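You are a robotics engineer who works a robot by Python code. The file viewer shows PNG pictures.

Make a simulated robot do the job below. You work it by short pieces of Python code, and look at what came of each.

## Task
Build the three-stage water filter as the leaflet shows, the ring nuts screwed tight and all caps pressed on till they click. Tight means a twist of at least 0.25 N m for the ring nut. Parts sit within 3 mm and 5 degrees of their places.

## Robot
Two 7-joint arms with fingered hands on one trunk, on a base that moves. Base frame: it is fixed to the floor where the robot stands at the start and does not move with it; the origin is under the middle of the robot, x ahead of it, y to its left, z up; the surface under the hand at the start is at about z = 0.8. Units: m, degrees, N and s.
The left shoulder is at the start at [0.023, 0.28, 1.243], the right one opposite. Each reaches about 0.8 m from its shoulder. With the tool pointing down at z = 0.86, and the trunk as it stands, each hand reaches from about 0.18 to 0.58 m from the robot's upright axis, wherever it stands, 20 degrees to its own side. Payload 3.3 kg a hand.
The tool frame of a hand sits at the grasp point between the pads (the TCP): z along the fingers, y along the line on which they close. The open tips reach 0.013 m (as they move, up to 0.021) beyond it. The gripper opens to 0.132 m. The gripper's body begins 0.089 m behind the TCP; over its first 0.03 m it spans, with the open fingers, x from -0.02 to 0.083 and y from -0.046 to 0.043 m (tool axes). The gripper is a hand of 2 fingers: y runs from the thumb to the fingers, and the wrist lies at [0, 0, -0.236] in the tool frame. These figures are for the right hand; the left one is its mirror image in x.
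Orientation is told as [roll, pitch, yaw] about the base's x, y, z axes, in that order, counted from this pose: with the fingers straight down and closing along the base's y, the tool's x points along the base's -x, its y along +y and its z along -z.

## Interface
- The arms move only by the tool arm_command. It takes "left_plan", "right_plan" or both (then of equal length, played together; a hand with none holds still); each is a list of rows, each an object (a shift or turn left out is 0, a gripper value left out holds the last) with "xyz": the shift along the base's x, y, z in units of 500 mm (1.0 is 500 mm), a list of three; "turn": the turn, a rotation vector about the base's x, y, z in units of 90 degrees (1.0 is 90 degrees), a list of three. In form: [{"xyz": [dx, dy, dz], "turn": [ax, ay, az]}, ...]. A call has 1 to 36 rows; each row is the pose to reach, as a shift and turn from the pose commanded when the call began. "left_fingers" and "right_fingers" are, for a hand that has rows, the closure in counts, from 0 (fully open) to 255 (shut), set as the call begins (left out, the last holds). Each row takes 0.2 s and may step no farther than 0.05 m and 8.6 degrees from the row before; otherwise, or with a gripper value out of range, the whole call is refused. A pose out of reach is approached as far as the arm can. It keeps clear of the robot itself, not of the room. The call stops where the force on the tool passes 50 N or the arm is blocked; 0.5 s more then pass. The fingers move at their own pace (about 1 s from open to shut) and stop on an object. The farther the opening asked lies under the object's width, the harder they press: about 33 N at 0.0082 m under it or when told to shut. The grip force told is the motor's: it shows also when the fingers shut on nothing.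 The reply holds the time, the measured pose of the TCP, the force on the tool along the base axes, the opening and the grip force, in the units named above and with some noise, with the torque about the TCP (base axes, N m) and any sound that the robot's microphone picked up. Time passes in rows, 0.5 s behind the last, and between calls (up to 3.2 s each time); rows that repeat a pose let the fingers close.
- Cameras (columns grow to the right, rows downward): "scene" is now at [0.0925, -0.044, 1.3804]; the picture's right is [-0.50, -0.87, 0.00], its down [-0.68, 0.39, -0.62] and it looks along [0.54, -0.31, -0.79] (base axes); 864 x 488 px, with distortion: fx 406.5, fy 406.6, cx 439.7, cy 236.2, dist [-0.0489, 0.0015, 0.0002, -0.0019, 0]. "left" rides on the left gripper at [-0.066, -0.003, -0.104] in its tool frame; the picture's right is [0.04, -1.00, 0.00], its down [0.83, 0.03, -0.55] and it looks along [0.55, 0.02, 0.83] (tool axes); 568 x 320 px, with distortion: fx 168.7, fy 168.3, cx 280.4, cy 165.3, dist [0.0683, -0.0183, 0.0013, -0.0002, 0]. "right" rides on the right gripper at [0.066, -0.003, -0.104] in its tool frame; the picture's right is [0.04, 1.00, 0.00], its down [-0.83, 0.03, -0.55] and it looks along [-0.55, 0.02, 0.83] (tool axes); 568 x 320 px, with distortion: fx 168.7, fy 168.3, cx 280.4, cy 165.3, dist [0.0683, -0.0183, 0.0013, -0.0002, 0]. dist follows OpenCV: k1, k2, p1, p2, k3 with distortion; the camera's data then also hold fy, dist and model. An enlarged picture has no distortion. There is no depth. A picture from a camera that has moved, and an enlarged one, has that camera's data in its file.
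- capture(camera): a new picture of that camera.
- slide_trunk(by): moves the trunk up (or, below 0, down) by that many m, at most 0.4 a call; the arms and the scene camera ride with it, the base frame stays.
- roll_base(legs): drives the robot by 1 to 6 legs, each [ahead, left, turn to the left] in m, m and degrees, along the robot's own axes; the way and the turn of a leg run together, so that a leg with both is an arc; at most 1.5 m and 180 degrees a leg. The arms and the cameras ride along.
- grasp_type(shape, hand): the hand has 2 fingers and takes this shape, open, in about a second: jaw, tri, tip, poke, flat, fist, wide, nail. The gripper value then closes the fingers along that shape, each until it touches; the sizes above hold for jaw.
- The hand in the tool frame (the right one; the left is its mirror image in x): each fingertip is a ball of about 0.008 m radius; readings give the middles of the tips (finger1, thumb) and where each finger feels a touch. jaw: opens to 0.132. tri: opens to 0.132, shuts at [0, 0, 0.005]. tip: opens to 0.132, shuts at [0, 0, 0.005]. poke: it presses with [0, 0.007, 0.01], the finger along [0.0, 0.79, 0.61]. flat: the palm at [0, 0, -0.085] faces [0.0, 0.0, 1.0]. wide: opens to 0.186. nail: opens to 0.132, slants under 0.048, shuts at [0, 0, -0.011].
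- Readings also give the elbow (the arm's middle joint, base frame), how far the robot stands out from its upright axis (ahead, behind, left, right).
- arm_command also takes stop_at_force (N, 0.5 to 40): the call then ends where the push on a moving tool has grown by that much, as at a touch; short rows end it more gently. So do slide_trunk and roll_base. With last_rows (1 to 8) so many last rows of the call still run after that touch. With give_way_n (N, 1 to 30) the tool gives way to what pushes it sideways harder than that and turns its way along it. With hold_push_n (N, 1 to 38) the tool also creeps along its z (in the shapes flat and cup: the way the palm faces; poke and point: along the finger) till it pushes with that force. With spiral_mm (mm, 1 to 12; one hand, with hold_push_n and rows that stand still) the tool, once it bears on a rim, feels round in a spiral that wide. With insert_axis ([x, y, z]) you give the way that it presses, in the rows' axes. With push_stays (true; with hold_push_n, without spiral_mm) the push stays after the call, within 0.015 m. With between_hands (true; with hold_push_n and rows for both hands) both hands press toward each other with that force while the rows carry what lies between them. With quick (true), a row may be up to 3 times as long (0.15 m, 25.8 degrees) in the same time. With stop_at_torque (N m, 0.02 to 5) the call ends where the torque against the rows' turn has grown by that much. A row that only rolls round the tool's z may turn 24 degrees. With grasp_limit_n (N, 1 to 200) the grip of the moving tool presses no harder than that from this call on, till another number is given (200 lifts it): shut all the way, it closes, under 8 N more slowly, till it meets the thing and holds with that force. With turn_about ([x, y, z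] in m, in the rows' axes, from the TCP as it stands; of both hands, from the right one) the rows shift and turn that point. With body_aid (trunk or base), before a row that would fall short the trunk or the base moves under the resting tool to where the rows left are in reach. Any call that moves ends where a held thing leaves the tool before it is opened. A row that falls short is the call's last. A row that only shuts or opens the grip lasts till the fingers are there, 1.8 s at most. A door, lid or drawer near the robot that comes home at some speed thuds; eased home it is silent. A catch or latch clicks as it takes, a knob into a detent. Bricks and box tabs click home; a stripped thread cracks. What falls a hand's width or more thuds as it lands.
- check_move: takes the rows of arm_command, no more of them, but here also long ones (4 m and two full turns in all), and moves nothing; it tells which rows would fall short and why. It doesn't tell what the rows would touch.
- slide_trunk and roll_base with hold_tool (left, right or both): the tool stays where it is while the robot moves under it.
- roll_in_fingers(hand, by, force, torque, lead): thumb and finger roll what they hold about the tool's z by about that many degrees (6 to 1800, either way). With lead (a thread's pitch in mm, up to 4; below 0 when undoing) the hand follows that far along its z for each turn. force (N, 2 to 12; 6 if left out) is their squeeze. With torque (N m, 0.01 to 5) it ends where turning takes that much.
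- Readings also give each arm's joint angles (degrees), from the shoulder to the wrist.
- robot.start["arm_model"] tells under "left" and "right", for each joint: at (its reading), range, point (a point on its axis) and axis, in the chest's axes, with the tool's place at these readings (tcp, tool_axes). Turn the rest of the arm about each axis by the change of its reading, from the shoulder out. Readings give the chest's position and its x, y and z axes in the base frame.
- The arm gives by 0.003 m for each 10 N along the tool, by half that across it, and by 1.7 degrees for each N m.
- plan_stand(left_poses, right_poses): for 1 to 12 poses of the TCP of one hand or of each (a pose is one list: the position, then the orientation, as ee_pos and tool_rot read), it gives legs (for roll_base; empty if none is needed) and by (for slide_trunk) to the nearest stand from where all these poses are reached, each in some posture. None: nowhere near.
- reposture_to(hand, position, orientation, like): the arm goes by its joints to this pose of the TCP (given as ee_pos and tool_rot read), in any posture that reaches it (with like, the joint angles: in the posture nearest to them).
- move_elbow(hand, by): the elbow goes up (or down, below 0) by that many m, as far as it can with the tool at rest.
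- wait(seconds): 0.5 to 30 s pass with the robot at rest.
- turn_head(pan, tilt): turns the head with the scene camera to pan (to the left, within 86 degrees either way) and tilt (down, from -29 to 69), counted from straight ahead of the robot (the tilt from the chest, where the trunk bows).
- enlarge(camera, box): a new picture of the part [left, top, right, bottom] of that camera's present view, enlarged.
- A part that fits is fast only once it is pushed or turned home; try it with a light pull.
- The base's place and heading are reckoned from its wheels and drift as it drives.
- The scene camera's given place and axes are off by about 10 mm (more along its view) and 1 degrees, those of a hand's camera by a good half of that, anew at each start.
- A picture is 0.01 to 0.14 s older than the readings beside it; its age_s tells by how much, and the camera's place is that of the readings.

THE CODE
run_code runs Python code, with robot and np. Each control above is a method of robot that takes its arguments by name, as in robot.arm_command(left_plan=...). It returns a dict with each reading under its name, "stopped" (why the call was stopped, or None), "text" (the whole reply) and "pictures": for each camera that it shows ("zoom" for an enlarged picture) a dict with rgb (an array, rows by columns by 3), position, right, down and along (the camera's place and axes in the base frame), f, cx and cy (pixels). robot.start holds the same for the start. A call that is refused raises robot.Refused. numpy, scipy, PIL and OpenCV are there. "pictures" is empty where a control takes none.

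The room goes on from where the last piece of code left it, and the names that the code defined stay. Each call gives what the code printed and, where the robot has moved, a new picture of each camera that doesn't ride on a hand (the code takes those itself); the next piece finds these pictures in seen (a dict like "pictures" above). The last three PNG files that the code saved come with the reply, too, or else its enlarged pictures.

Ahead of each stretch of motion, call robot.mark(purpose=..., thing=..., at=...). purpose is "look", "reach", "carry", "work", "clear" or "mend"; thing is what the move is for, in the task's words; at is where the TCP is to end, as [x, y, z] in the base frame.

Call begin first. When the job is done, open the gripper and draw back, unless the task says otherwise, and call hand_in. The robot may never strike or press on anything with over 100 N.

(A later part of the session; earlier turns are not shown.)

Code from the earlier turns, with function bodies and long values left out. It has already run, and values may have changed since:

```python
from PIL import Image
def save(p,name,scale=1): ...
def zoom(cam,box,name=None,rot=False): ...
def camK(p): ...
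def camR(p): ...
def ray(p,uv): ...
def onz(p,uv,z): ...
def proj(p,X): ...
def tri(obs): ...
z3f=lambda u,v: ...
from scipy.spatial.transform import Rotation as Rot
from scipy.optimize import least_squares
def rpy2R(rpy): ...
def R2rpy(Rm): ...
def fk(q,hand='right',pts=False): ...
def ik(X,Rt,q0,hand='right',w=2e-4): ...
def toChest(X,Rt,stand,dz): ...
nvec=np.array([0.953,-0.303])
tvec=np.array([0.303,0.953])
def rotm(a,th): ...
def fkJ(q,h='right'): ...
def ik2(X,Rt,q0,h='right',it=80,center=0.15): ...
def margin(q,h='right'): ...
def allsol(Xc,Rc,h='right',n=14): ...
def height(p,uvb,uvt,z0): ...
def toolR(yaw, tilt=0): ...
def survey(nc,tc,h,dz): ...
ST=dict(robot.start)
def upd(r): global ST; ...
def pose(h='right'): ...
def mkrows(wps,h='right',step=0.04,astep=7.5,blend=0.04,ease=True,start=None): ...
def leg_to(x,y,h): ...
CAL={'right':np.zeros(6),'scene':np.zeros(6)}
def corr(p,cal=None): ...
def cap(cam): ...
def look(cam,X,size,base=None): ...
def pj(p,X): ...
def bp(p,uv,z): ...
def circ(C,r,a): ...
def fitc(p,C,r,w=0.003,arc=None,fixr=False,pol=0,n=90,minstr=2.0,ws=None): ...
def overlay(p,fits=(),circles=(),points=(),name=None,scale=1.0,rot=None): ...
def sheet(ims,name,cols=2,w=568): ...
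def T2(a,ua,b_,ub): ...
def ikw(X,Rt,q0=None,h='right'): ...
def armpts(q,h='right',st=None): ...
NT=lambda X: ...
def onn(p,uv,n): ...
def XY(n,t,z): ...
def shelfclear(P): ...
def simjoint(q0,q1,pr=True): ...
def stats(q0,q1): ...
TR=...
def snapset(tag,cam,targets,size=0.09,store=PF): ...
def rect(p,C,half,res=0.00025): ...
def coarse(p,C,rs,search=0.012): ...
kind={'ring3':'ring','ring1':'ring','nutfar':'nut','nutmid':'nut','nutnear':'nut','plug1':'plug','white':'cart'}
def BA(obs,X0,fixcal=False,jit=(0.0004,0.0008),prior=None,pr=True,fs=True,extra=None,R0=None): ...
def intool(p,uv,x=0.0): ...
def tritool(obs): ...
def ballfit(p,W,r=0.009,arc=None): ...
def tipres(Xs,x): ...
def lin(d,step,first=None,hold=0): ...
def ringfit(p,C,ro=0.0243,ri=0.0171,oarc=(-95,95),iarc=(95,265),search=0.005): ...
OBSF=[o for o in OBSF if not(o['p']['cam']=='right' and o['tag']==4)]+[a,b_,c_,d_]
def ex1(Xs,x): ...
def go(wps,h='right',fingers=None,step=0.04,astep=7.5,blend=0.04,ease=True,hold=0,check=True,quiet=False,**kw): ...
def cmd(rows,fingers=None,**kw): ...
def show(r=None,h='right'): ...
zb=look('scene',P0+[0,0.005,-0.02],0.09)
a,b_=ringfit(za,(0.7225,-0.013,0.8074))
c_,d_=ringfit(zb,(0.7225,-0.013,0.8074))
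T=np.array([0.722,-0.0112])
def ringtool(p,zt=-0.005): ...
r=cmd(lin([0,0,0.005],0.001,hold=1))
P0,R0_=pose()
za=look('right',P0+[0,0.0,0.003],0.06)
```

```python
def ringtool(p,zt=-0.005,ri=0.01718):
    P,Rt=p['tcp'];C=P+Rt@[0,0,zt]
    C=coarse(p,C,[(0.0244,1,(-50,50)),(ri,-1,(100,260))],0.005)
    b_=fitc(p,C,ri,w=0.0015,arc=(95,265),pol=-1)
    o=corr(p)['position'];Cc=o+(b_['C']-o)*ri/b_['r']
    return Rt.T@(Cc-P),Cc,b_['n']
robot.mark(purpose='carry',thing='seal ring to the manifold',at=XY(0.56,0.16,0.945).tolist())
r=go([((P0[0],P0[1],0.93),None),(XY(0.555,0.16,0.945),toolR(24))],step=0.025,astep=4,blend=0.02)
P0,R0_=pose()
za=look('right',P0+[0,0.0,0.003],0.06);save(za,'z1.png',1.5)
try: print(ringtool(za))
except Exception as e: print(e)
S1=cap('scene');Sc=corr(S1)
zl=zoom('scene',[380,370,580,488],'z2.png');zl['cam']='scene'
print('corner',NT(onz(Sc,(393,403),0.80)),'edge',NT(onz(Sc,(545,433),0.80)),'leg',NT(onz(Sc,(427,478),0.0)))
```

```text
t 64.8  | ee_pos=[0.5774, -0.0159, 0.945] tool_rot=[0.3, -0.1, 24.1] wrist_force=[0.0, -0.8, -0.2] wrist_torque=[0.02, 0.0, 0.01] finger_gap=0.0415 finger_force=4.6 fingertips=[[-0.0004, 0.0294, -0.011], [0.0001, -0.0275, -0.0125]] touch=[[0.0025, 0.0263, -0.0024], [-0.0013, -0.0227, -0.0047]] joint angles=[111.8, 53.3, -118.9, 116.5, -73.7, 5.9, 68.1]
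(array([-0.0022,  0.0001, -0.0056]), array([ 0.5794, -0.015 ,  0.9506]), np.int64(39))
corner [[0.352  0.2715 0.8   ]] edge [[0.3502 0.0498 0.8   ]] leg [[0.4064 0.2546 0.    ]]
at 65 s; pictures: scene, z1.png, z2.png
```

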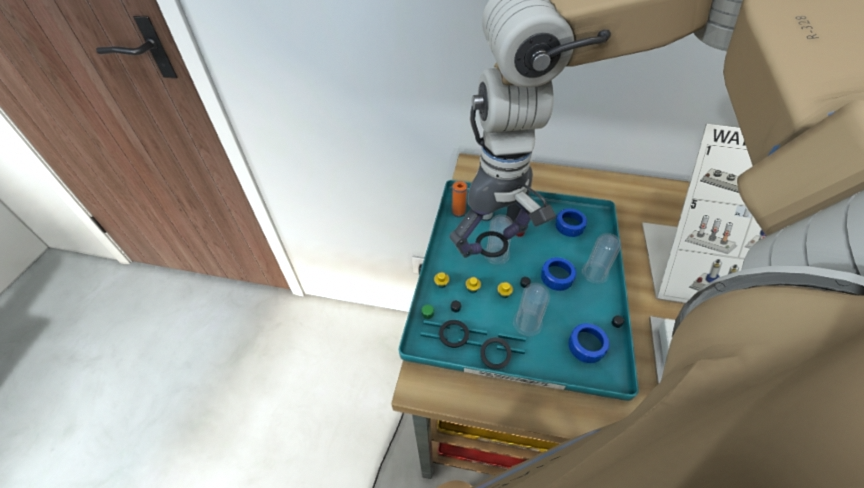

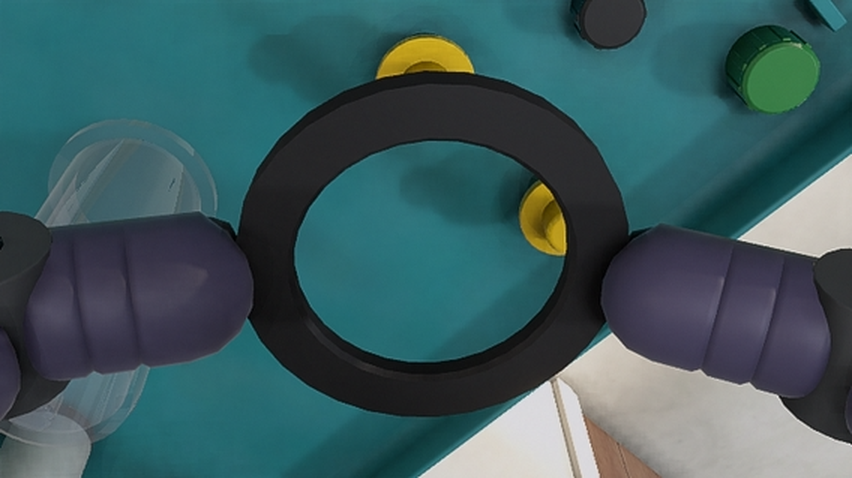

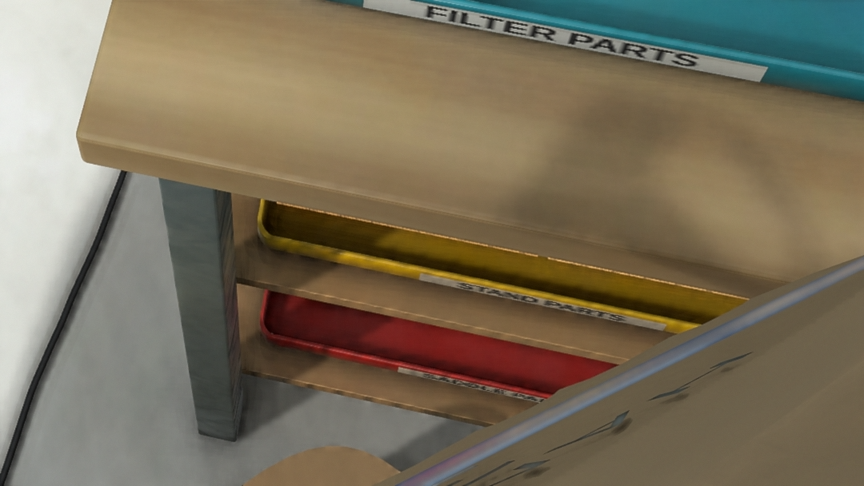

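```python
Cp=np.array(robot.start['chest position']);Ca=np.array(robot.start['chest axes']).T
pts={'ring1':(0.507,0.05,0.82),'ring2':(0.47,-0.008,0.82),'orange':(0.792,-0.004,0.865),'white':(0.775,-0.057,0.865),'black':(0.757,-0.11,0.865),
'nutfar':(0.724,-0.222,0.822),'nutnear':(0.464,-0.16,0.822),'green':(0.56,0.088,0.82),'red':(0.713,-0.11,0.82),'bowlfar':(0.67,-0.058,0.88),'plug1':(0.617,0.055,0.835),
'pin1':(0.428,-0.335,0.855),'pin3':(0.37,-0.50,0.855),'pin3mid':(0.37,-0.50,0.95),'pin3hi':(0.37,-0.50,1.02),'pin1hi':(0.428,-0.335,1.02),'gn':(0.316,-0.523,0.85),'rn':(0.40,-0.277,0.85)}
survey(0.128,0.2,-8,0)
survey(0.128,0.2,-8,0.08)
```

```text
stand [0.1826 0.1518] -8 0
ring1    tilt 0 bear 36 d 0.385 [  86   -3 -113   85  -67   -3   98] 0.0 m 17
ring2    tilt 0 bear 30 d 0.327 [  87    9 -114  103  -66  -10  103] 0.0 m 18
orange   tilt 30 bear 19 d 0.638 [  81  -14 -126   19  -39   13   32] 0.0 m 9
white    tilt 25 bear 15 d 0.613 [  81   -7 -109   22  -51    5   20] 0.0 m 16
black    tilt 20 bear 10 d 0.591 [  83   -2 -110   23  -56    8   22] 0.0 m 21
nutfar   tilt 15 bear -2 d 0.565 [  80    6 -127   20  -49   22   33] 0.0 m 18
nutnear  tilt 0 bear 2 d 0.299 [  85   39 -112  110  -67  -13   80] 0.0 m 17
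green    tilt 0 bear 37 d 0.449 [  82  -15 -111   56  -70    4   83] 0.0 m 8
red      tilt 10 bear 10 d 0.547 [  81   -7 -139   22  -48   32   40] 0.0 m 8
bowlfar  tilt 0 bear 16 d 0.509 [  91  -12 -138   30  -61   40   63] 0.0 m 9
plug1    tilt 10 bear 30 d 0.487 [  82   -4 -104   62  -66   -7   37] 0.0 m 18
pin1     tilt 0 bear -30 d 0.333 [  88   70 -107  105  -71   -6   45] 0.0 m 13
pin3     tilt 0 bear -53 d 0.423 [ 79  81 -98  74 -71   4   4] 0.0 m 13
pin3mid  tilt 15 bear -53 d 0.423 [  5 108 -24 106 -60  -2  68] 0.0 m 24
pin3hi   tilt 20 bear -53 d 0.423 [  9 121 -27 114 -56   2  74] 0.0 m 26
pin1hi   tilt 40 bear -30 d 0.333 [ 146   64 -147  144  -84  -35  119] 0.0715 m 0
gn       tilt 0 bear -61 d 0.422 [ 62  88 -84  75 -68   5  -3] 0.0 m 16
rn       tilt 0 bear -24 d 0.277 [  87   68 -109  120  -71  -12   60] 0.0 m 13
stand [0.1826 0.1518] -8 0.08
ring1    tilt 0 bear 36 d 0.385 [  68   -4 -106   67  -68  -15   81] 0.0 m 16
ring2    tilt 0 bear 30 d 0.327 [  69    9 -109   87  -66  -20   87] 0.0 m 18
orange   tilt 40 bear 19 d 0.638 [  66  -13 -128   14  -20    3   31] 0.0 m 10
white    tilt 30 bear 15 d 0.613 [  71  -11 -137   16  -28   14   42] 0.0 m 10
black    tilt 25 bear 10 d 0.591 [  72   -4 -118   18  -39    8   26] 0.0 m 16
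nutfar   tilt 25 bear -2 d 0.565 [ 63  12 -84  23 -39 -12   3] 0.0 m 21
nutnear  tilt 0 bear 2 d 0.299 [  67   37 -103   96  -64  -21   65] 0.0 m 20
green    tilt 10 bear 37 d 0.449 [ 60  -5 -89  57 -64 -31  16] 0.0 m 18
red      tilt 20 bear 10 d 0.547 [ 65   0 -94  19 -45  -7   7] 0.0 m 17
bowlfar  tilt 10 bear 16 d 0.509 [ 75   2 -96  40 -64  -9  21] 0.0 m 20
plug1    tilt 10 bear 30 d 0.487 [ 63  -7 -85  41 -63 -26   8] 0.0 m 16
pin1     tilt 0 bear -30 d 0.333 [ 65  65 -95  94 -62 -12  36] 0.0 m 22
pin3     tilt 0 bear -53 d 0.423 [ 57  73 -88  63 -59   5   1] 0.0 m 25
pin3mid  tilt 0 bear -53 d 0.423 [  85   82 -100   75  -74    3    4] 0.0 m 10
pin3hi   tilt 15 bear -53 d 0.423 [ 24  98 -34 104 -72  -9  63] 0.0 m 12
pin1hi   tilt 40 bear -30 d 0.333 [ 113   59 -143  144  -84  -59  124] 0.0248 m 0
gn       tilt 0 bear -61 d 0.422 [ 46  79 -83  64 -54   8  -3] 0.0 m 30
rn       tilt 0 bear -24 d 0.277 [ 62  64 -96 107 -63 -21  49] 0.0 m 21
at 65 s; pictures: none, as the robot has not moved
```

```python
bxy=0.131*nvec+0.2*tvec
lg=leg_to(bxy[0],bxy[1],-11.6);print(bxy,lg)
robot.mark(purpose='carry',thing='seal ring to the manifold',at=[0.45,-0.28,0.945])
r=upd(robot.roll_base(legs=[lg]));show(r);print(r['robot x, y, heading'],r['stopped'])
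b0=cap('right');save(b0,'r.png',2)
```

```text
[0.1854 0.1509] [0.0883987493935265, 0.02947406358067393, -42.7]
t 67.1  | ee_pos=[0.4514, -0.2585, 0.9466] tool_rot=[0.3, 0.2, -18.1] wrist_force=[0.2, -0.4, -0.6] wrist_torque=[-0.02, 0.0, 0.02] finger_gap=0.0415 finger_force=5.1 fingertips=[[-0.0004, 0.0294, -0.011], [0.0001, -0.0275, -0.0125]] touch=[[0.0008, 0.0266, -0.0033], [-0.0019, -0.0235, -0.0055]] joint angles=[111.9, 53.4, -118.9, 116.6, -73.7, 6.0, 68.1]
[0.182, 0.1521, -10.8] None
at 67 s; pictures: scene, r.png
```

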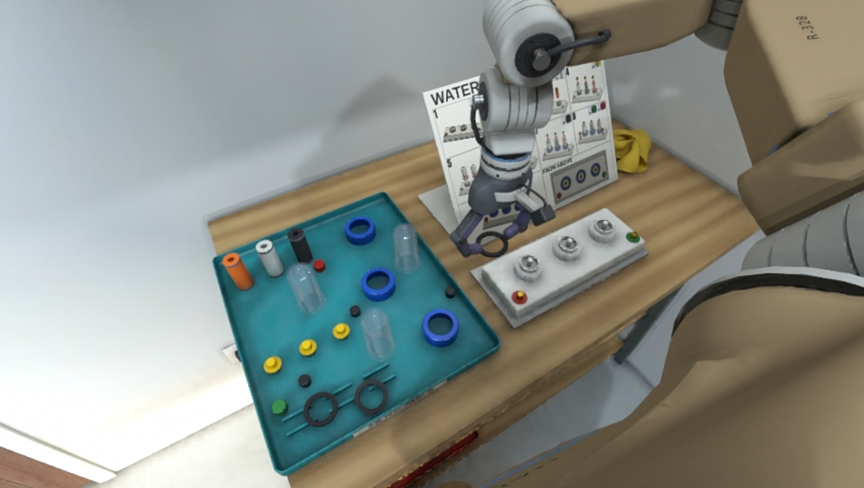

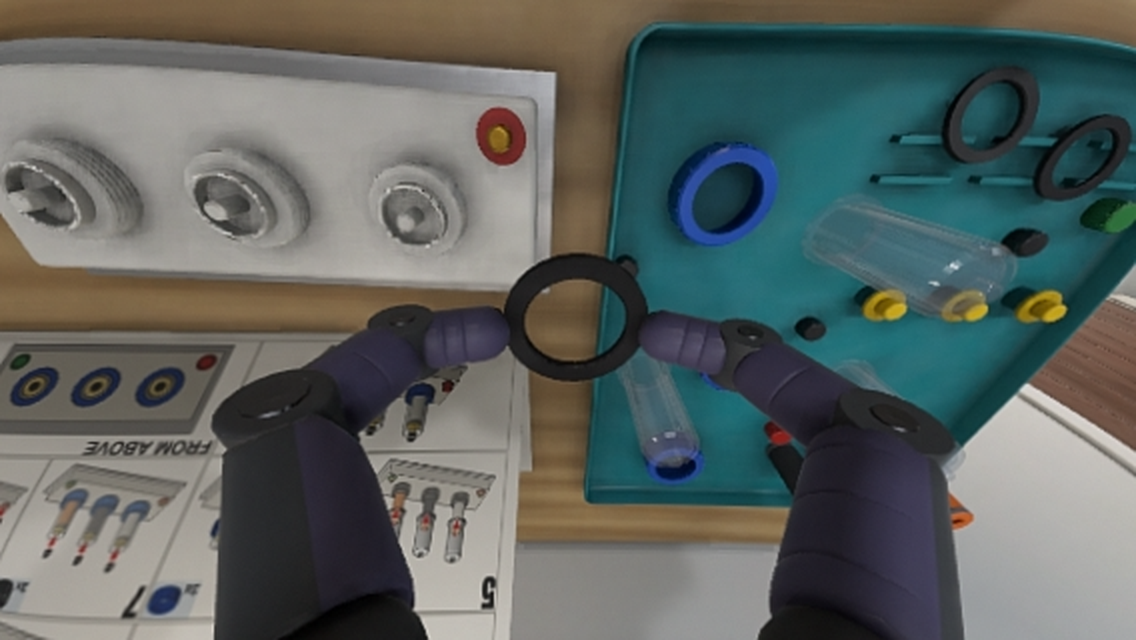

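```python
Sc=corr(cap('scene'));Rc=corr(b0)
MS={}
for k_,us,ur in [('s1',(529,261),(204,110)),('s2',(568,242),(110,104)),('s3',(603,225),(14,99)),('rn',(520,294),(250,69))]:
    X,e=tri([(Sc,us),(Rc,ur)]);MS[k_]=X;print(k_,X,e[0])
MS['gn']=onz(Sc,(634,234),MS['rn'][2]);print(MS['gn'])
PW={}
snapset(10,'scene',MS,0.05,PW);snapset(10,'right',MS,0.06,PW)
sheet([PW[c,10,k_]['rgb'] for k_ in('s1','s2','s3') for c in('scene','right')],'z1.png',2,864)
```

```text
s1 [ 0.4203 -0.336   0.8627] 0.0012576532244298556
s2 [ 0.3893 -0.4089  0.8739] 0.0015649030296024384
s3 [ 0.3611 -0.4854  0.8753] 0.0012999231241780408
rn [ 0.3986 -0.2777  0.8497] 0.00046306440864877184
[ 0.3106 -0.5282  0.8497]
at 67 s; pictures: z1.png
```

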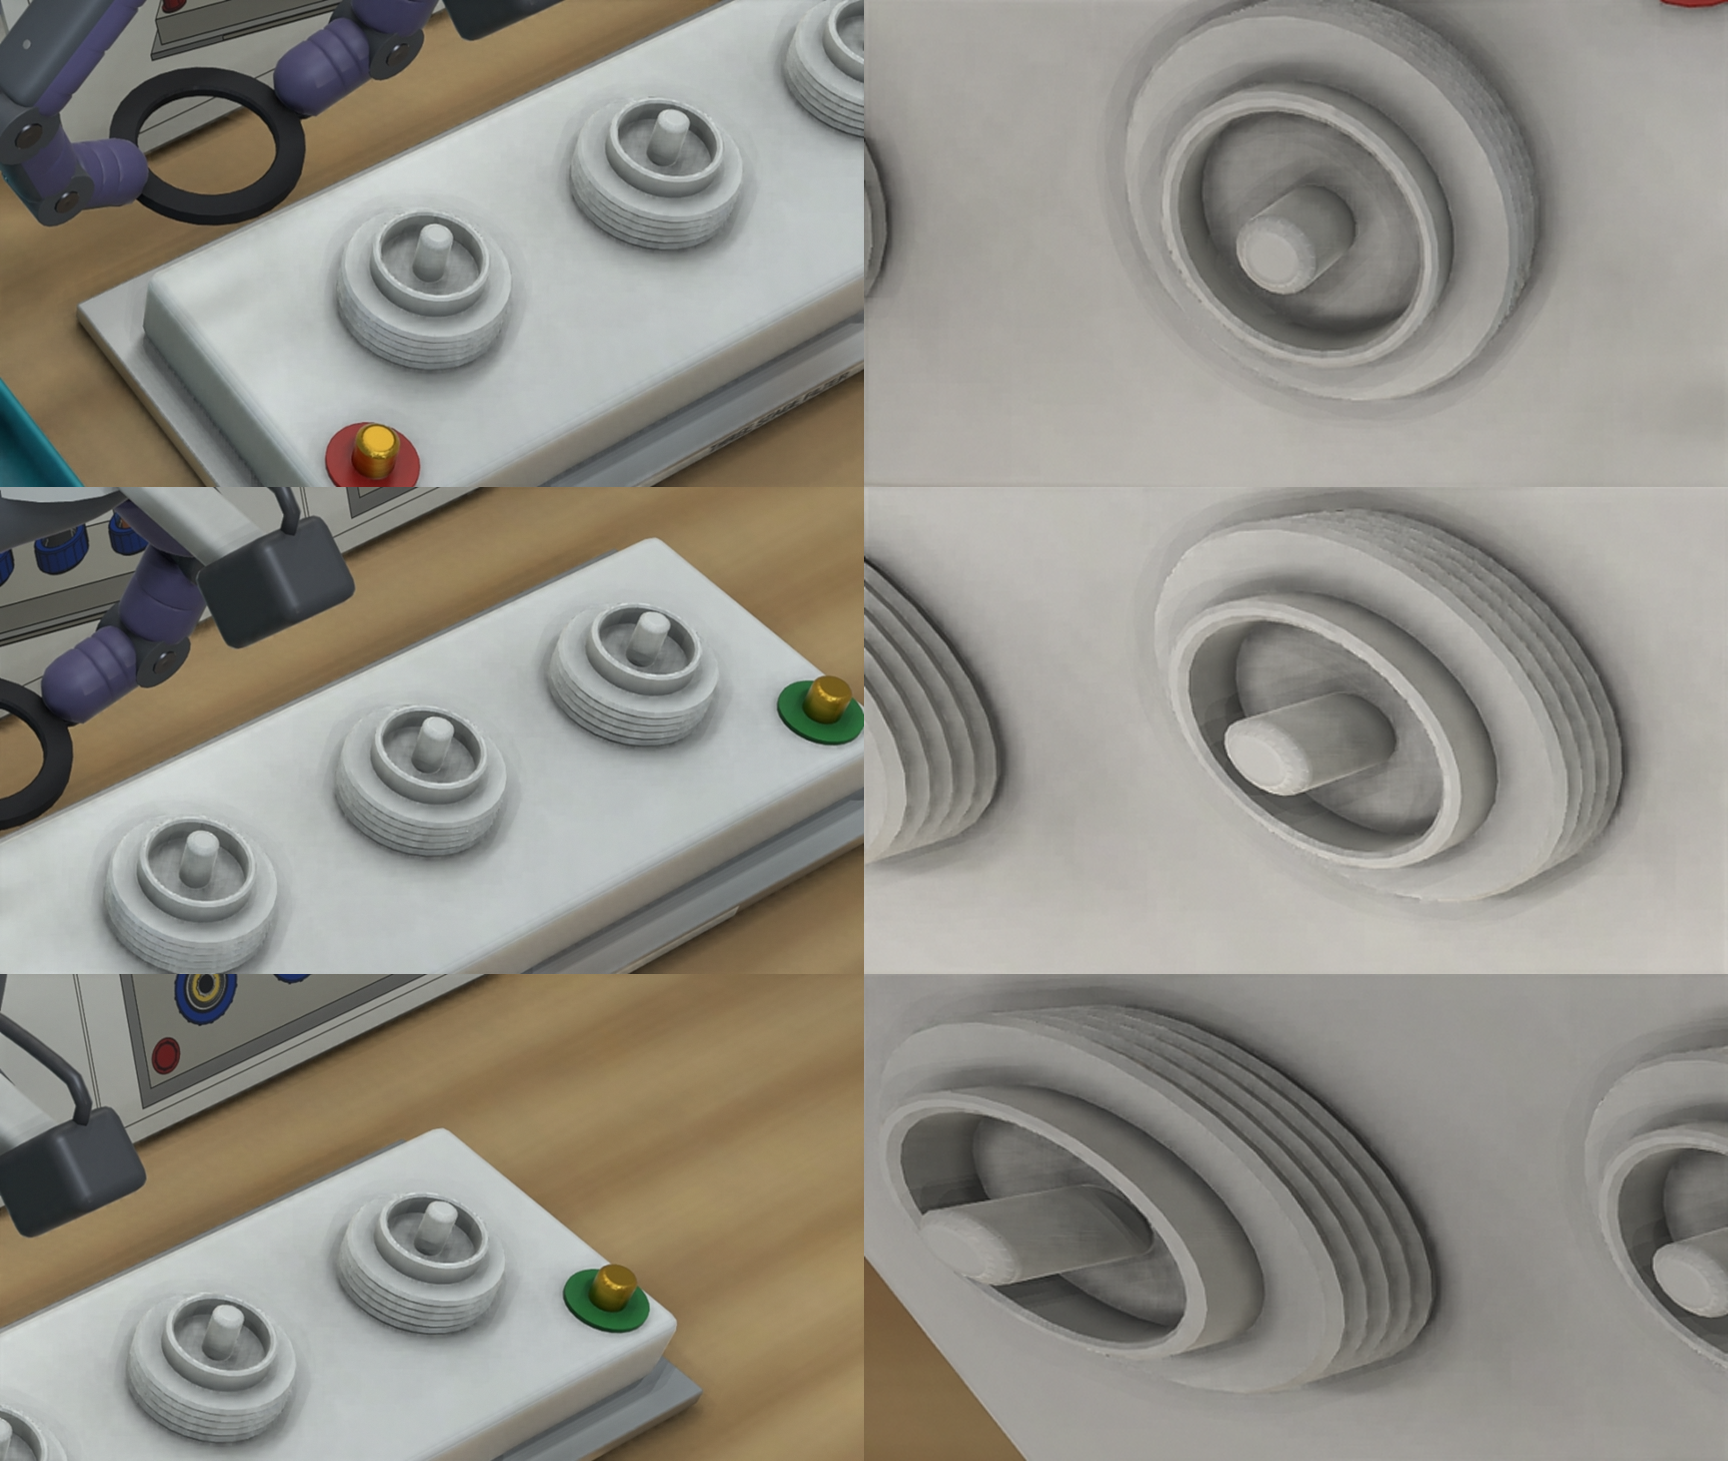

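```python
k3=568/864
for k_,us,ur in [('s1',(436,235),(1274,256)),('s2',(436,727-487),(1259,764-487)),('s3',(441,1212-974),(957,1250-974))]:
    X,e=tri([(corr(PW['scene',10,k_]),us),(corr(PW['right',10,k_]),((ur[0]-864)*k3,ur[1]*k3))]);MS[k_]=X;print(k_,X,e[0])
print('collar centre s1',tri([(corr(PW['scene',10,'s1']),(430,256)),(corr(PW['right',10,'s1']),((1298-864)*k3,232*k3))]))
ims=[];OBSW=[]
SK={k_:np.r_[MS[k_][:2],0.8595] for k_ in('s1','s2','s3')}
for cam in('scene','right'):
    for k_ in SK:
        p=PW[cam,10,k_];C=coarse(p,SK[k_],[(0.0143,1,None)],0.005)
        ft=fitc(p,C,0.0143,w=0.001,pol=1);ft.update(key=k_,sub=0,kind='collar',tag=10);OBSW.append(ft);print(cam,k_,ft['C'],ft['r'],ft['n']);ims.append(overlay(p,[ft]))
TW={'nutnearW':(0.464,-0.162,0.829),'nutmidW':(0.603,-0.158,0.8286),'nutfarW':(0.724,-0.222,0.828),'plug1W':(0.617,0.055,0.8217),'whiteW':(0.775,-0.057,0.878)}
kind.update({'nutnearW':'nut','nutmidW':'nut','nutfarW':'nut','plug1W':'plug','whiteW':'cart'})
SPEC={'ring':[(0.0244,1,(-100,100))],'nut':[(0.0207,1,None)],'plug':[(0.013,-1,(-110,110))],'cart':[(0.0051,1,None)],'collar':[(0.0143,1,None)]}
def observe(cam,tag,k_,X,kd,search=0.01,size=0.07,b0=None):
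    p=look(cam,X,size,b0);r_,pol,arc=SPEC[kd][0];C=coarse(p,X,SPEC[kd],search)
    ft=fitc(p,C,r_,w=0.001,arc=arc,pol=pol);ft.update(key=k_,sub=0,kind=kd,tag=tag);print(cam,k_,ft['C'],round(ft['r'],5),ft['n'],'/',ft['N']);return ft
for cam,ks in(('scene',TW),('right',['nutnearW','plug1W'])):
    for k_ in ks:
        ft=observe(cam,10,k_,TW[k_],kind[k_]);OBSW.append(ft);ims.append(overlay(ft['p'],[ft]))
sheet(ims,'z1.png',3,560)
```

```text
s1 [ 0.42   -0.3365  0.8671] 0.00038621108456651657
s2 [ 0.3903 -0.4162  0.8718] 0.0011541989945086674
s3 [ 0.3608 -0.4965  0.8731] 0.0009817339312058516
collar centre s1 (array([ 0.4199, -0.3367,  0.8572]), [np.float64(0.0007139954320865497), np.float64(0.0007139954320866367)])
scene s1 [ 0.4199 -0.3355  0.8595] 0.0144818770951633 85
scene s2 [ 0.3905 -0.4186  0.8595] 0.014441621154108169 88
scene s3 [ 0.3612 -0.5017  0.8595] 0.014421701710157669 84
right s1 [ 0.4193 -0.336   0.8595] 0.014639675715211733 74
right s2 [ 0.3897 -0.42    0.8595] 0.014612280060111381 89
right s3 [ 0.3568 -0.4917  0.8595] 0.013919578242985198 26
scene nutnearW [ 0.4697 -0.16    0.829 ] 0.02066 90 / 90
scene nutmidW [ 0.6082 -0.1535  0.8286] 0.02067 90 / 90
scene nutfarW [ 0.73   -0.2187  0.828 ] 0.02065 90 / 90
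scene plug1W [0.6188 0.0573 0.8217] 0.01305 55 / 55
scene whiteW [ 0.7787 -0.0531  0.878 ] 0.00515 90 / 90
right nutnearW [ 0.4697 -0.1607  0.829 ] 0.02079 90 / 90
right plug1W [0.6199 0.0585 0.8217] 0.01309 39 / 55
at 67 s; pictures: z1.png
```

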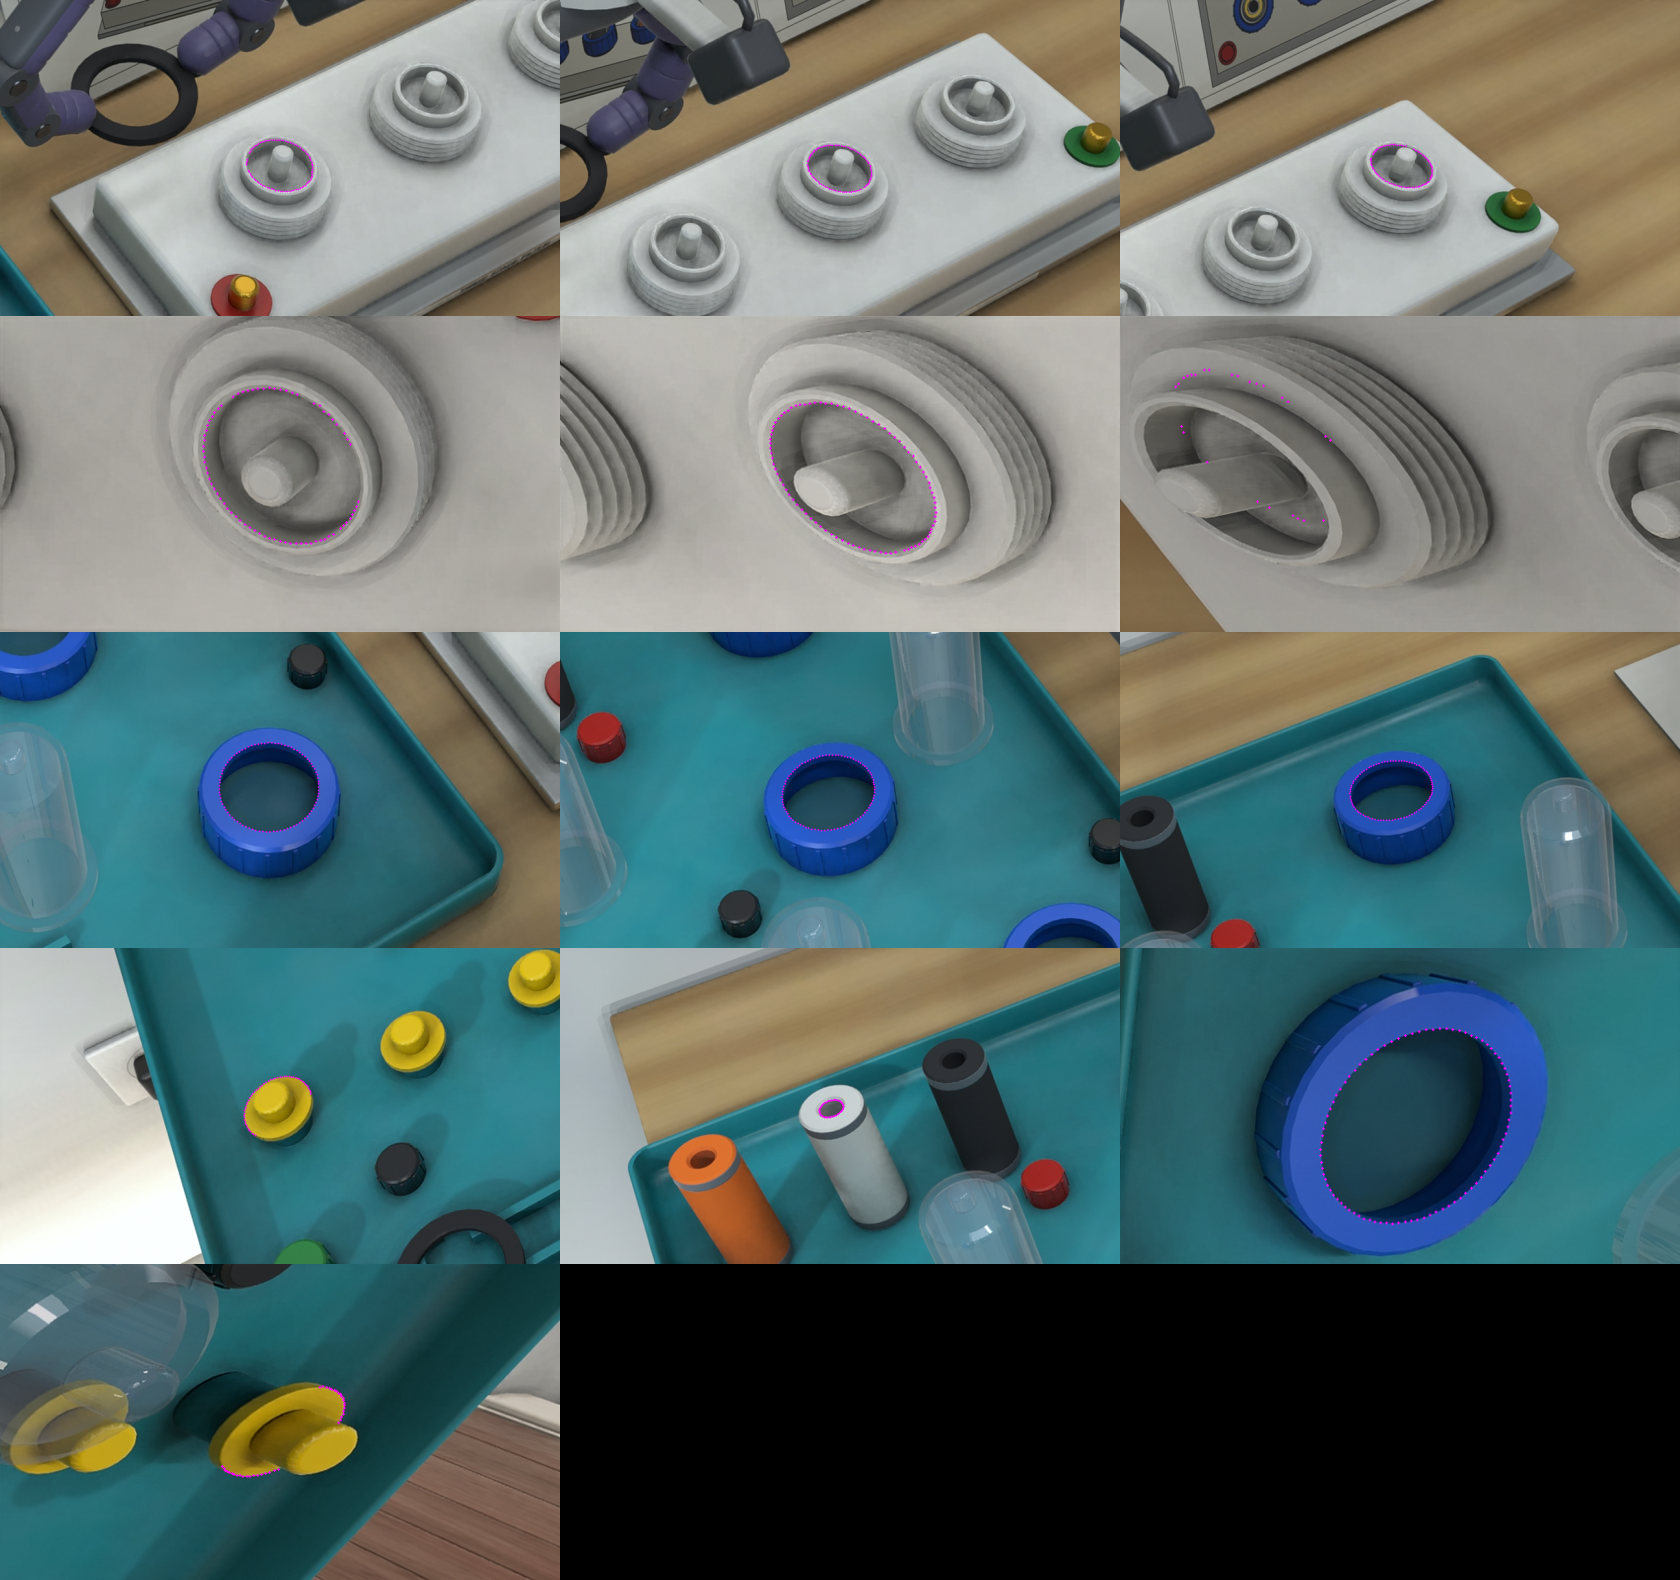

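```python
OBSW=[o for o in OBSW if not(o['key']=='s3' and o['p']['cam']=='right')]
p=PW['right',10,'s3'];C=coarse(p,(0.3605,-0.504,0.8595),[(0.0146,1,None)],0.005);ft=fitc(p,C,0.0146,w=0.001,pol=1);ft.update(key='s3',sub=0,kind='collar',tag=10);OBSW.append(ft);print(ft['C'],ft['r'],ft['n'])
X0={**TR,**TW,**SK}
def ex2(Xs,x): return ex1(Xs,x)+[(Xs['s1'][2]-Xs['s2'][2])/0.0002,(Xs['s3'][2]-Xs['s2'][2])/0.0002,(Xs['nutnearW'][2]-Xs['nutnear'][2])/0.0007,(Xs['nutfarW'][2]-Xs['nutfar'][2])/0.0007,(Xs['nutmidW'][2]-Xs['nutmid'][2])/0.0007,(Xs['whiteW'][2]-Xs['white'][2])/0.0007,(Xs['nutnear'][2]-Xs['nutfar'][2])/0.0005]
x,Xs=BA(OBSF+OBSW,X0,extra=ex2);X0.update(Xs)
CAL['right']=x[:6].copy();CAL['scene']=x[6:12].copy()
print(np.linalg.norm(Xs['s1']-Xs['s2']),np.linalg.norm(Xs['s3']-Xs['s2']))
# other socket circles from the s2 view
p=PW['right',10,'s2'];S2=Xs['s2']
f_=fitc(p,S2,0.0166,w=0.001,arc=(110,250),pol=-1);print('collar outer',f_['C'],f_['r'],f_['n'])
def zof(p,S,r,arc,z0,pol=0,w=0.002):
    f_=fitc(p,np.r_[S[:2],z0],r,w=w,arc=arc,pol=pol);o=corr(p)['position'];v=f_['C']-o;s=np.dot(S[:2]-o[:2],v[:2])/np.dot(v[:2],v[:2]);return round((o+s*v)[2],4),round(f_['r']*s,5),int(f_['n']),f_
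for nm,r_,z0,arc,pol in[('seat inner',0.0166,0.852,(115,245),1),('boss edge',0.0244,0.852,(110,250),-1),('boss foot',0.0248,0.838,(120,240),0),('floor',0.0146,0.852,(-60,60),-1)]:
    z_=zof(p,S2,r_,arc,z0,pol);print(nm,z_[:3]);overlay(p,[z_[3]],name='z_%s.png'%nm[:6].replace(' ',''),scale=1.3)
```

```text
[ 0.3602 -0.5037  0.8595] 0.014536548677640676 81
cost 206.0 n 1358
right rot deg [0.5159 0.0065 0.9001] shift mm [-4.7566  4.8005  6.2134] sd [0.05 0.06 0.1 ] [0.3 0.3 0.7] fscale 0.001
scene rot deg [-0.131  -0.1234  0.303 ] shift mm [  0.8589  -1.8986 -17.2061] sd [0.04 0.07 0.09] [0.9 0.6 1.4] fscale -0.0015
  nutfar [ 0.7245 -0.2295  0.8279] [0.7 0.5 0.5]
  nutfarW [ 0.7304 -0.2195  0.8279] [0.8 0.8 0.8]
  nutmid [ 0.6036 -0.1626  0.8284] [0.6 0.4 0.5]
  nutmidW [ 0.6084 -0.1542  0.8285] [0.7 0.6 0.8]
  nutnear [ 0.4648 -0.1668  0.8289] [0.6 0.5 0.6]
  nutnearW [ 0.4697 -0.1608  0.8287] [0.6 0.5 0.6]
  plug1 [0.6171 0.0483 0.8213] [0.5 0.4 0.5]
  plug1W [0.6185 0.0569 0.8218] [0.9 0.7 0.7]
  ring3 [0.7254 0.0025 0.8073] [0.5 0.4 0.5]
  ring3b [ 0.724  -0.019   0.8073] [0.6 0.5 0.5]
  s1 [ 0.4193 -0.3348  0.8618] [0.6 0.5 0.7]
  s2 [ 0.3901 -0.4181  0.8616] [0.6 0.7 0.7]
  s3 [ 0.3609 -0.5014  0.8616] [0.7 0.8 0.7]
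  white [ 0.7752 -0.0642  0.8778] [0.5 0.5 0.5]
  whiteW [ 0.7789 -0.0534  0.8779] [1.1 0.9 0.8]
 radii {('cart', 0): 0.00514, ('collar', 0): 0.01444, ('nut', 0): 0.02071, ('plug', 0): 0.01303, ('ring', 0): 0.02444, ('ring', 1): 0.01725}
  jit ('right', 0) [-0.004  0.003 -0.044] [-0.07 -0.38 -0.07]
  jit ('right', 1) [ 0.037 -0.04   0.011] [ 0.27  0.53 -0.23]
  jit ('right', 10) [-0.034  0.021  0.011] [-0.1   0.32  0.13]
  jit ('right', 2) [-0.06   0.042  0.026] [ 0.14 -0.38  0.77]
  jit ('right', 3) [ 0.007  0.013 -0.005] [ 0.26  0.12 -0.64]
  jit ('right', 5) [ 0.047 -0.021 -0.002] [-0.55 -0.19 -0.28]
  jit ('scene', 0) [ 0.013 -0.01   0.006] [-0.29  0.02  0.08]
  jit ('scene', 10) [-0.031 -0.014 -0.013] [ 0.1  -0.32 -0.13]
  jit ('scene', 2) [-0.011 -0.002 -0.002] [-0.14  0.07  0.07]
  jit ('scene', 4) [-0.007  0.    -0.003] [-0.16  0.01  0.2 ]
  jit ('scene', 5) [ 0.035 -0.015  0.039] [0.55 0.19 0.02]
 worst [(0.26, 'right', 5, 'ring3b'), (0.21, 'right', 5, 'ring3b'), (0.13, 'scene', 2, 'ring3'), (0.12, 'scene', 2, 'white')]
0.08822811543639421 0.08824237864679213
collar outer [ 0.3902 -0.4183  0.8616] 0.016700910155451186 34
seat inner (np.float64(0.8546), np.float64(0.01676), 32)
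boss edge (np.float64(0.853), np.float64(0.02452), 30)
boss foot (np.float64(0.8401), np.float64(0.02447), 29)
floor (np.float64(0.8545), np.float64(0.01436), 22)
at 67 s; pictures: z_bosse.png, z_bossf.png, z_floor.png
```

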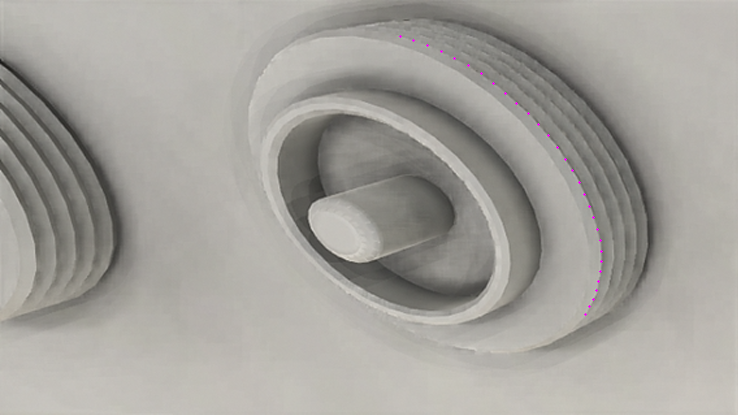

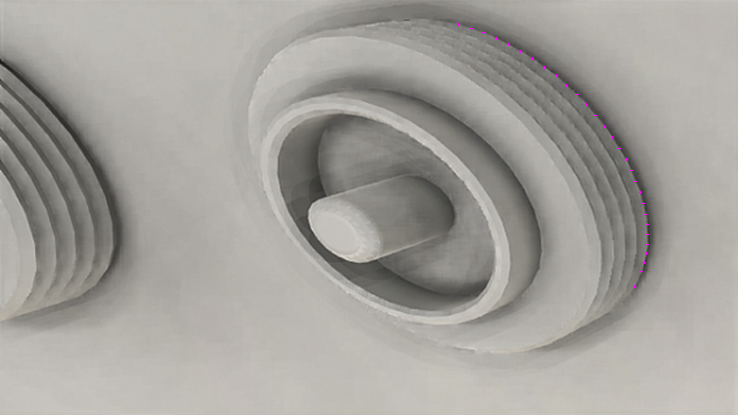

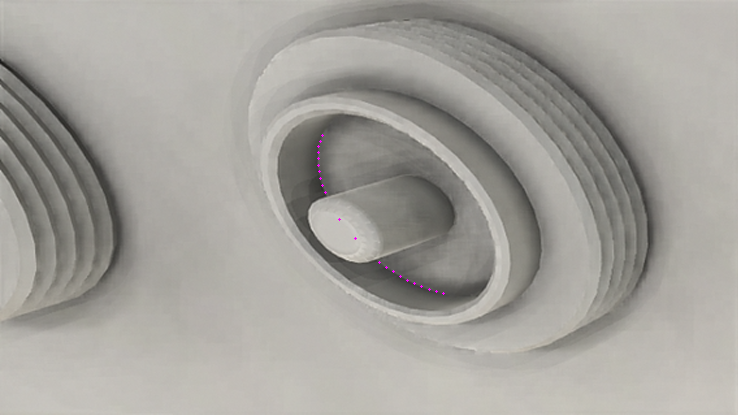

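```python
CAL['none']=np.zeros(6)
SK={k_:Xs[k_].copy() for k_ in('s1','s2','s3')};ZCOL=0.8617;ZSEAT=0.8546
def inframe(p,O,Rm):
    q=corr(p);q['position']=Rm.T@(q['position']-O)
    for k_ in('right','down','along'): q[k_]=Rm.T@q[k_]
    q['cam']='none';return q
def tiltR(a): return Rot.from_rotvec([a[0],a[1],0]).as_matrix()
def fit3(items,C,a0=(0,0),zsig=None,asig=0.2,iters=(0.0015,0.0008)):
    """items: (picture, r, dz, arc, pol). circle centre C, plane tilt a. returns C, tilt(deg), fits"""
    C=np.array(C,float);a=np.array(a0,float);z0=C[2]
    for w in iters:
        F=[]
        for p,r_,dz,arc,pol in items:
            Rm=tiltR(a);q=inframe(p,C,Rm)
            try: f_=fitc(q,(0,0,dz),r_,w=w,arc=arc,pol=pol,ws=[w,w*0.6])
            except Exception as e: continue
            f_['p']=p;F.append((f_,corr(p),r_,dz))
        def res(x):
            Rm=tiltR(x[3:]);out=[]
            for f_,pc,r_,dz in F:
                q=dict(pc);q['position']=Rm.T@(pc['position']-x[:3])
                for k_ in('right','down','along'): q[k_]=Rm.T@pc[k_]
                out.append((np.linalg.norm(bp(q,f_['E'],dz)[:,:2],axis=1)-r_)/0.0002)
            return np.r_[np.concatenate(out),x[3:]/asig,(x[2]-z0)/(zsig or 0.01)]
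        s=least_squares(res,np.r_[C,a],loss='soft_l1',x_scale=[1e-3]*3+[0.03]*2);C=s.x[:3];a=s.x[3:]
    return C,np.degrees(a),[f[0] for f in F],np.sqrt(np.mean(s.fun**2))*0.2
def ring_items(p,oarc=[(-60,60)]): return [(p,0.0244,0,oarc,1),(p,0.01722,0,(95,265),-1),(p,0.0244,-0.0035,(125,235),1),(p,0.01722,-0.0035,(-55,55),-1)]
robot.mark(purpose='carry',thing='seal ring onto the first socket',at=[*SK['s1'][:2],0.853])
r=go([((SK['s1'][0]+0.002,SK['s1'][1]+0.004,0.905),toolR(-18)),((SK['s1'][0]-0.0015,SK['s1'][1]+0.0005,0.876),None)],step=0.022,blend=0.02)
P0,R0_=pose()
za=look('right',P0+[0,0.0,-0.003],0.07);zb=look('scene',P0+[0,0.0,0.0],0.03);save(za,'z1.png',1.5);Image.fromarray(zb['rgb'][120:370,210:660]).resize((1350,750),Image.LANCZOS).save('z2.png')
```

```text
t 68.9  | ee_pos=[0.4181, -0.3365, 0.8749] tool_rot=[0.2, -0.1, -18.0] wrist_force=[1.4, 0.5, -0.9] wrist_torque=[-0.03, 0.02, 0.0] finger_gap=0.041 finger_force=5.6 fingertips=[[0.0001, 0.0291, -0.0104], [-0.0006, -0.0297, -0.0112]] touch=[[0.0005, 0.0249, -0.0026], [-0.0007, -0.0237, -0.0037]] joint angles=[103.0, 65.4, -124.0, 108.2, -66.5, -2.2, 48.0]
at 69 s; pictures: scene, z1.png, z2.png
```

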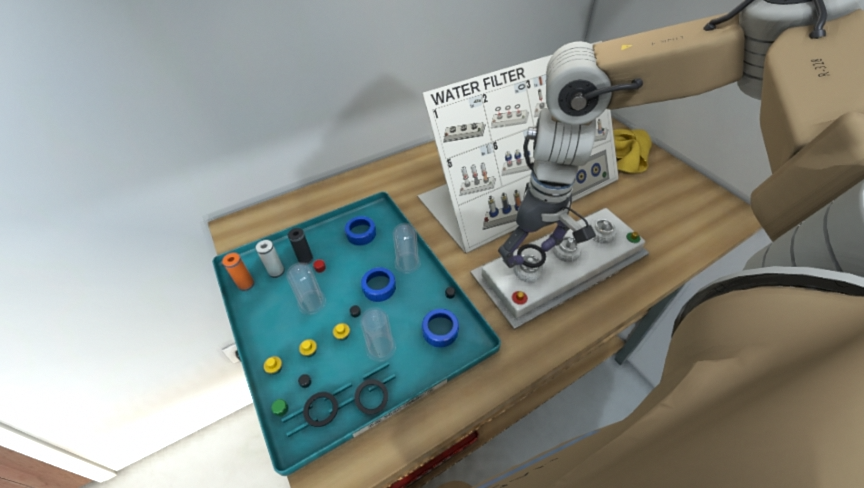

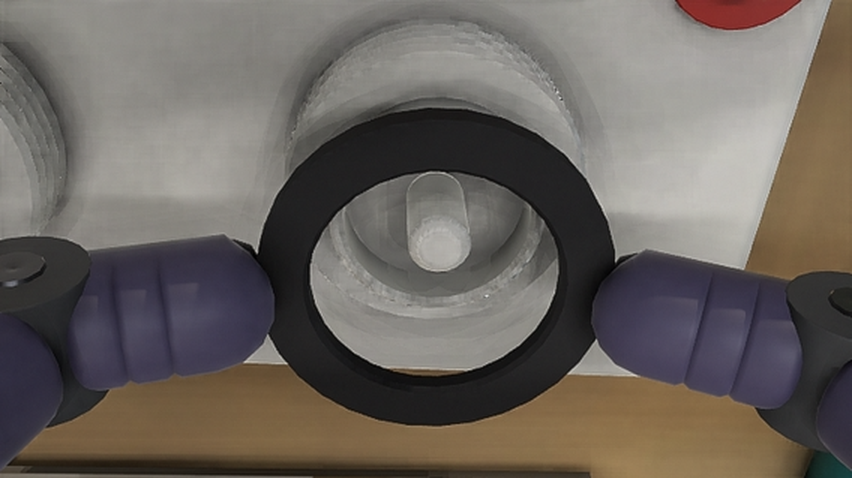

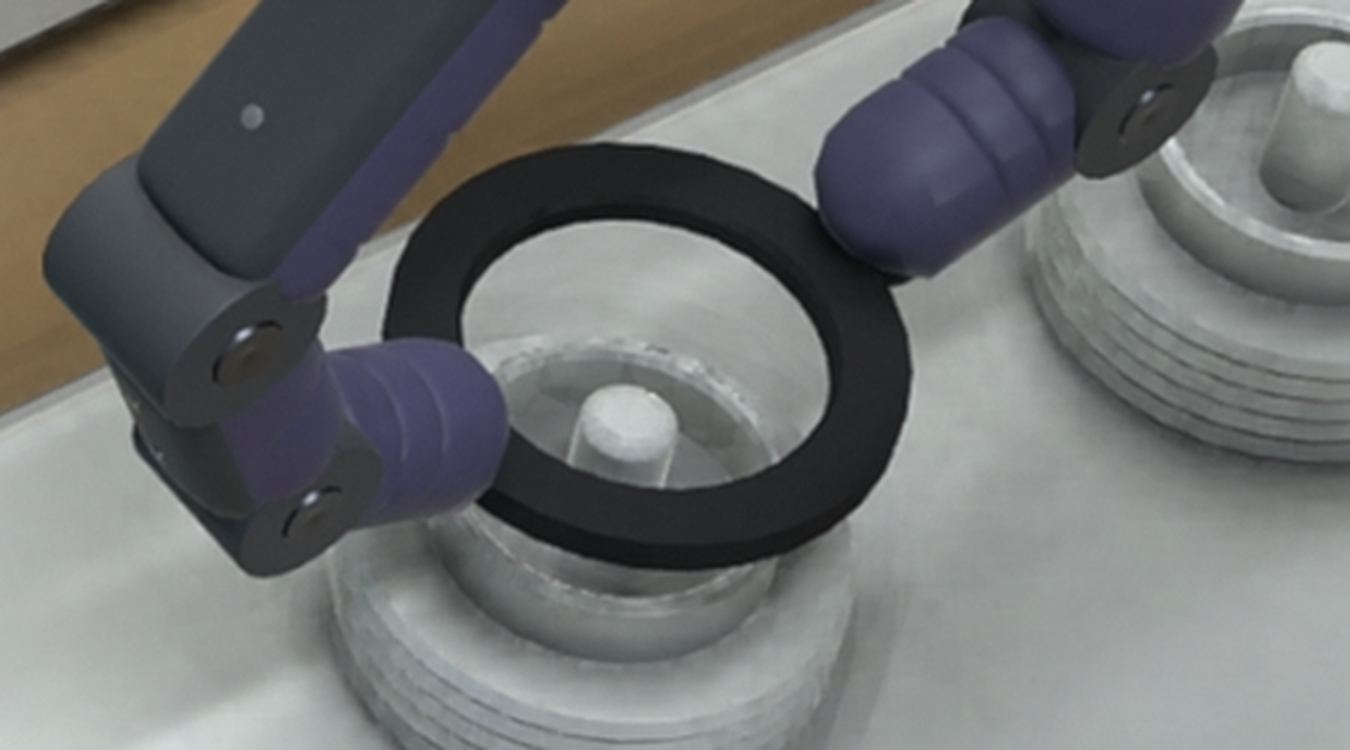

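```python
Cr,tl,F,rms=fit3(ring_items(za),P0+[0.001,0,0.005],iters=(0.002,0.0012,0.0008));print('hand',Cr,tl,rms,[f['n'] for f in F],'tool',R0_.T@(Cr-P0))
Cs,tl2,F2,rms=fit3(ring_items(zb,[(-40,70)]),Cr,zsig=0.0003,iters=(0.002,0.0012,0.0008));print('scene',Cs,tl2,rms,[f['n'] for f in F2])
Cb,tl3,F3,rms=fit3(ring_items(za)+ring_items(zb,[(-40,70)]),Cr);print('both',Cb,tl3,rms)
ph=(440/1.5,247/1.5);ps_=(628/3+210,415/3+120)
print('pin tri',tri([(corr(za),ph),(corr(zb),ps_)]))
for z_ in(0.870,0.872):print(z_,bp(corr(za),ph,z_),bp(corr(zb),ps_,z_))
f_=fitc(zb,SK['s1'],0.0167,w=0.001,arc=(100,230),pol=-1,fixr=True);print('scene collar',f_['C'],f_['n'])
f2=fitc(za,SK['s1'],0.01444,w=0.001,arc=(-100,100),pol=1,fixr=True);print('hand collar',f2['C'],f2['n'])
sheet([overlay(za,F+[f2]),overlay(zb,F2+[f_])],'z1.png',2,864)
```

```text
hand [ 0.4202 -0.3366  0.8815] [-0.2778 -1.3459] 0.11886909109461899 [np.int64(30), np.int64(40), np.int64(27), np.int64(27)] tool [-0.002   0.0006 -0.0066]
scene [ 0.4198 -0.3347  0.8813] [-0.6591  0.0005] 0.19730401710822387 [np.int64(25), np.int64(35), np.int64(22), np.int64(27)]
both [ 0.4213 -0.3366  0.879 ] [-0.3006 -4.6777] 0.4630672880994371
pin tri (array([ 0.4203, -0.3352,  0.8696]), [np.float64(0.0004014330248216758), np.float64(0.00040143302482164905)])
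0.87 [[ 0.4205 -0.3353  0.87  ]] [[ 0.4198 -0.3346  0.87  ]]
0.872 [[ 0.4194 -0.3351  0.872 ]] [[ 0.4191 -0.3331  0.872 ]]
scene collar [ 0.4201 -0.3356  0.8618] 16
hand collar [ 0.4202 -0.3353  0.8618] 40
at 69 s; pictures: z1.png
```

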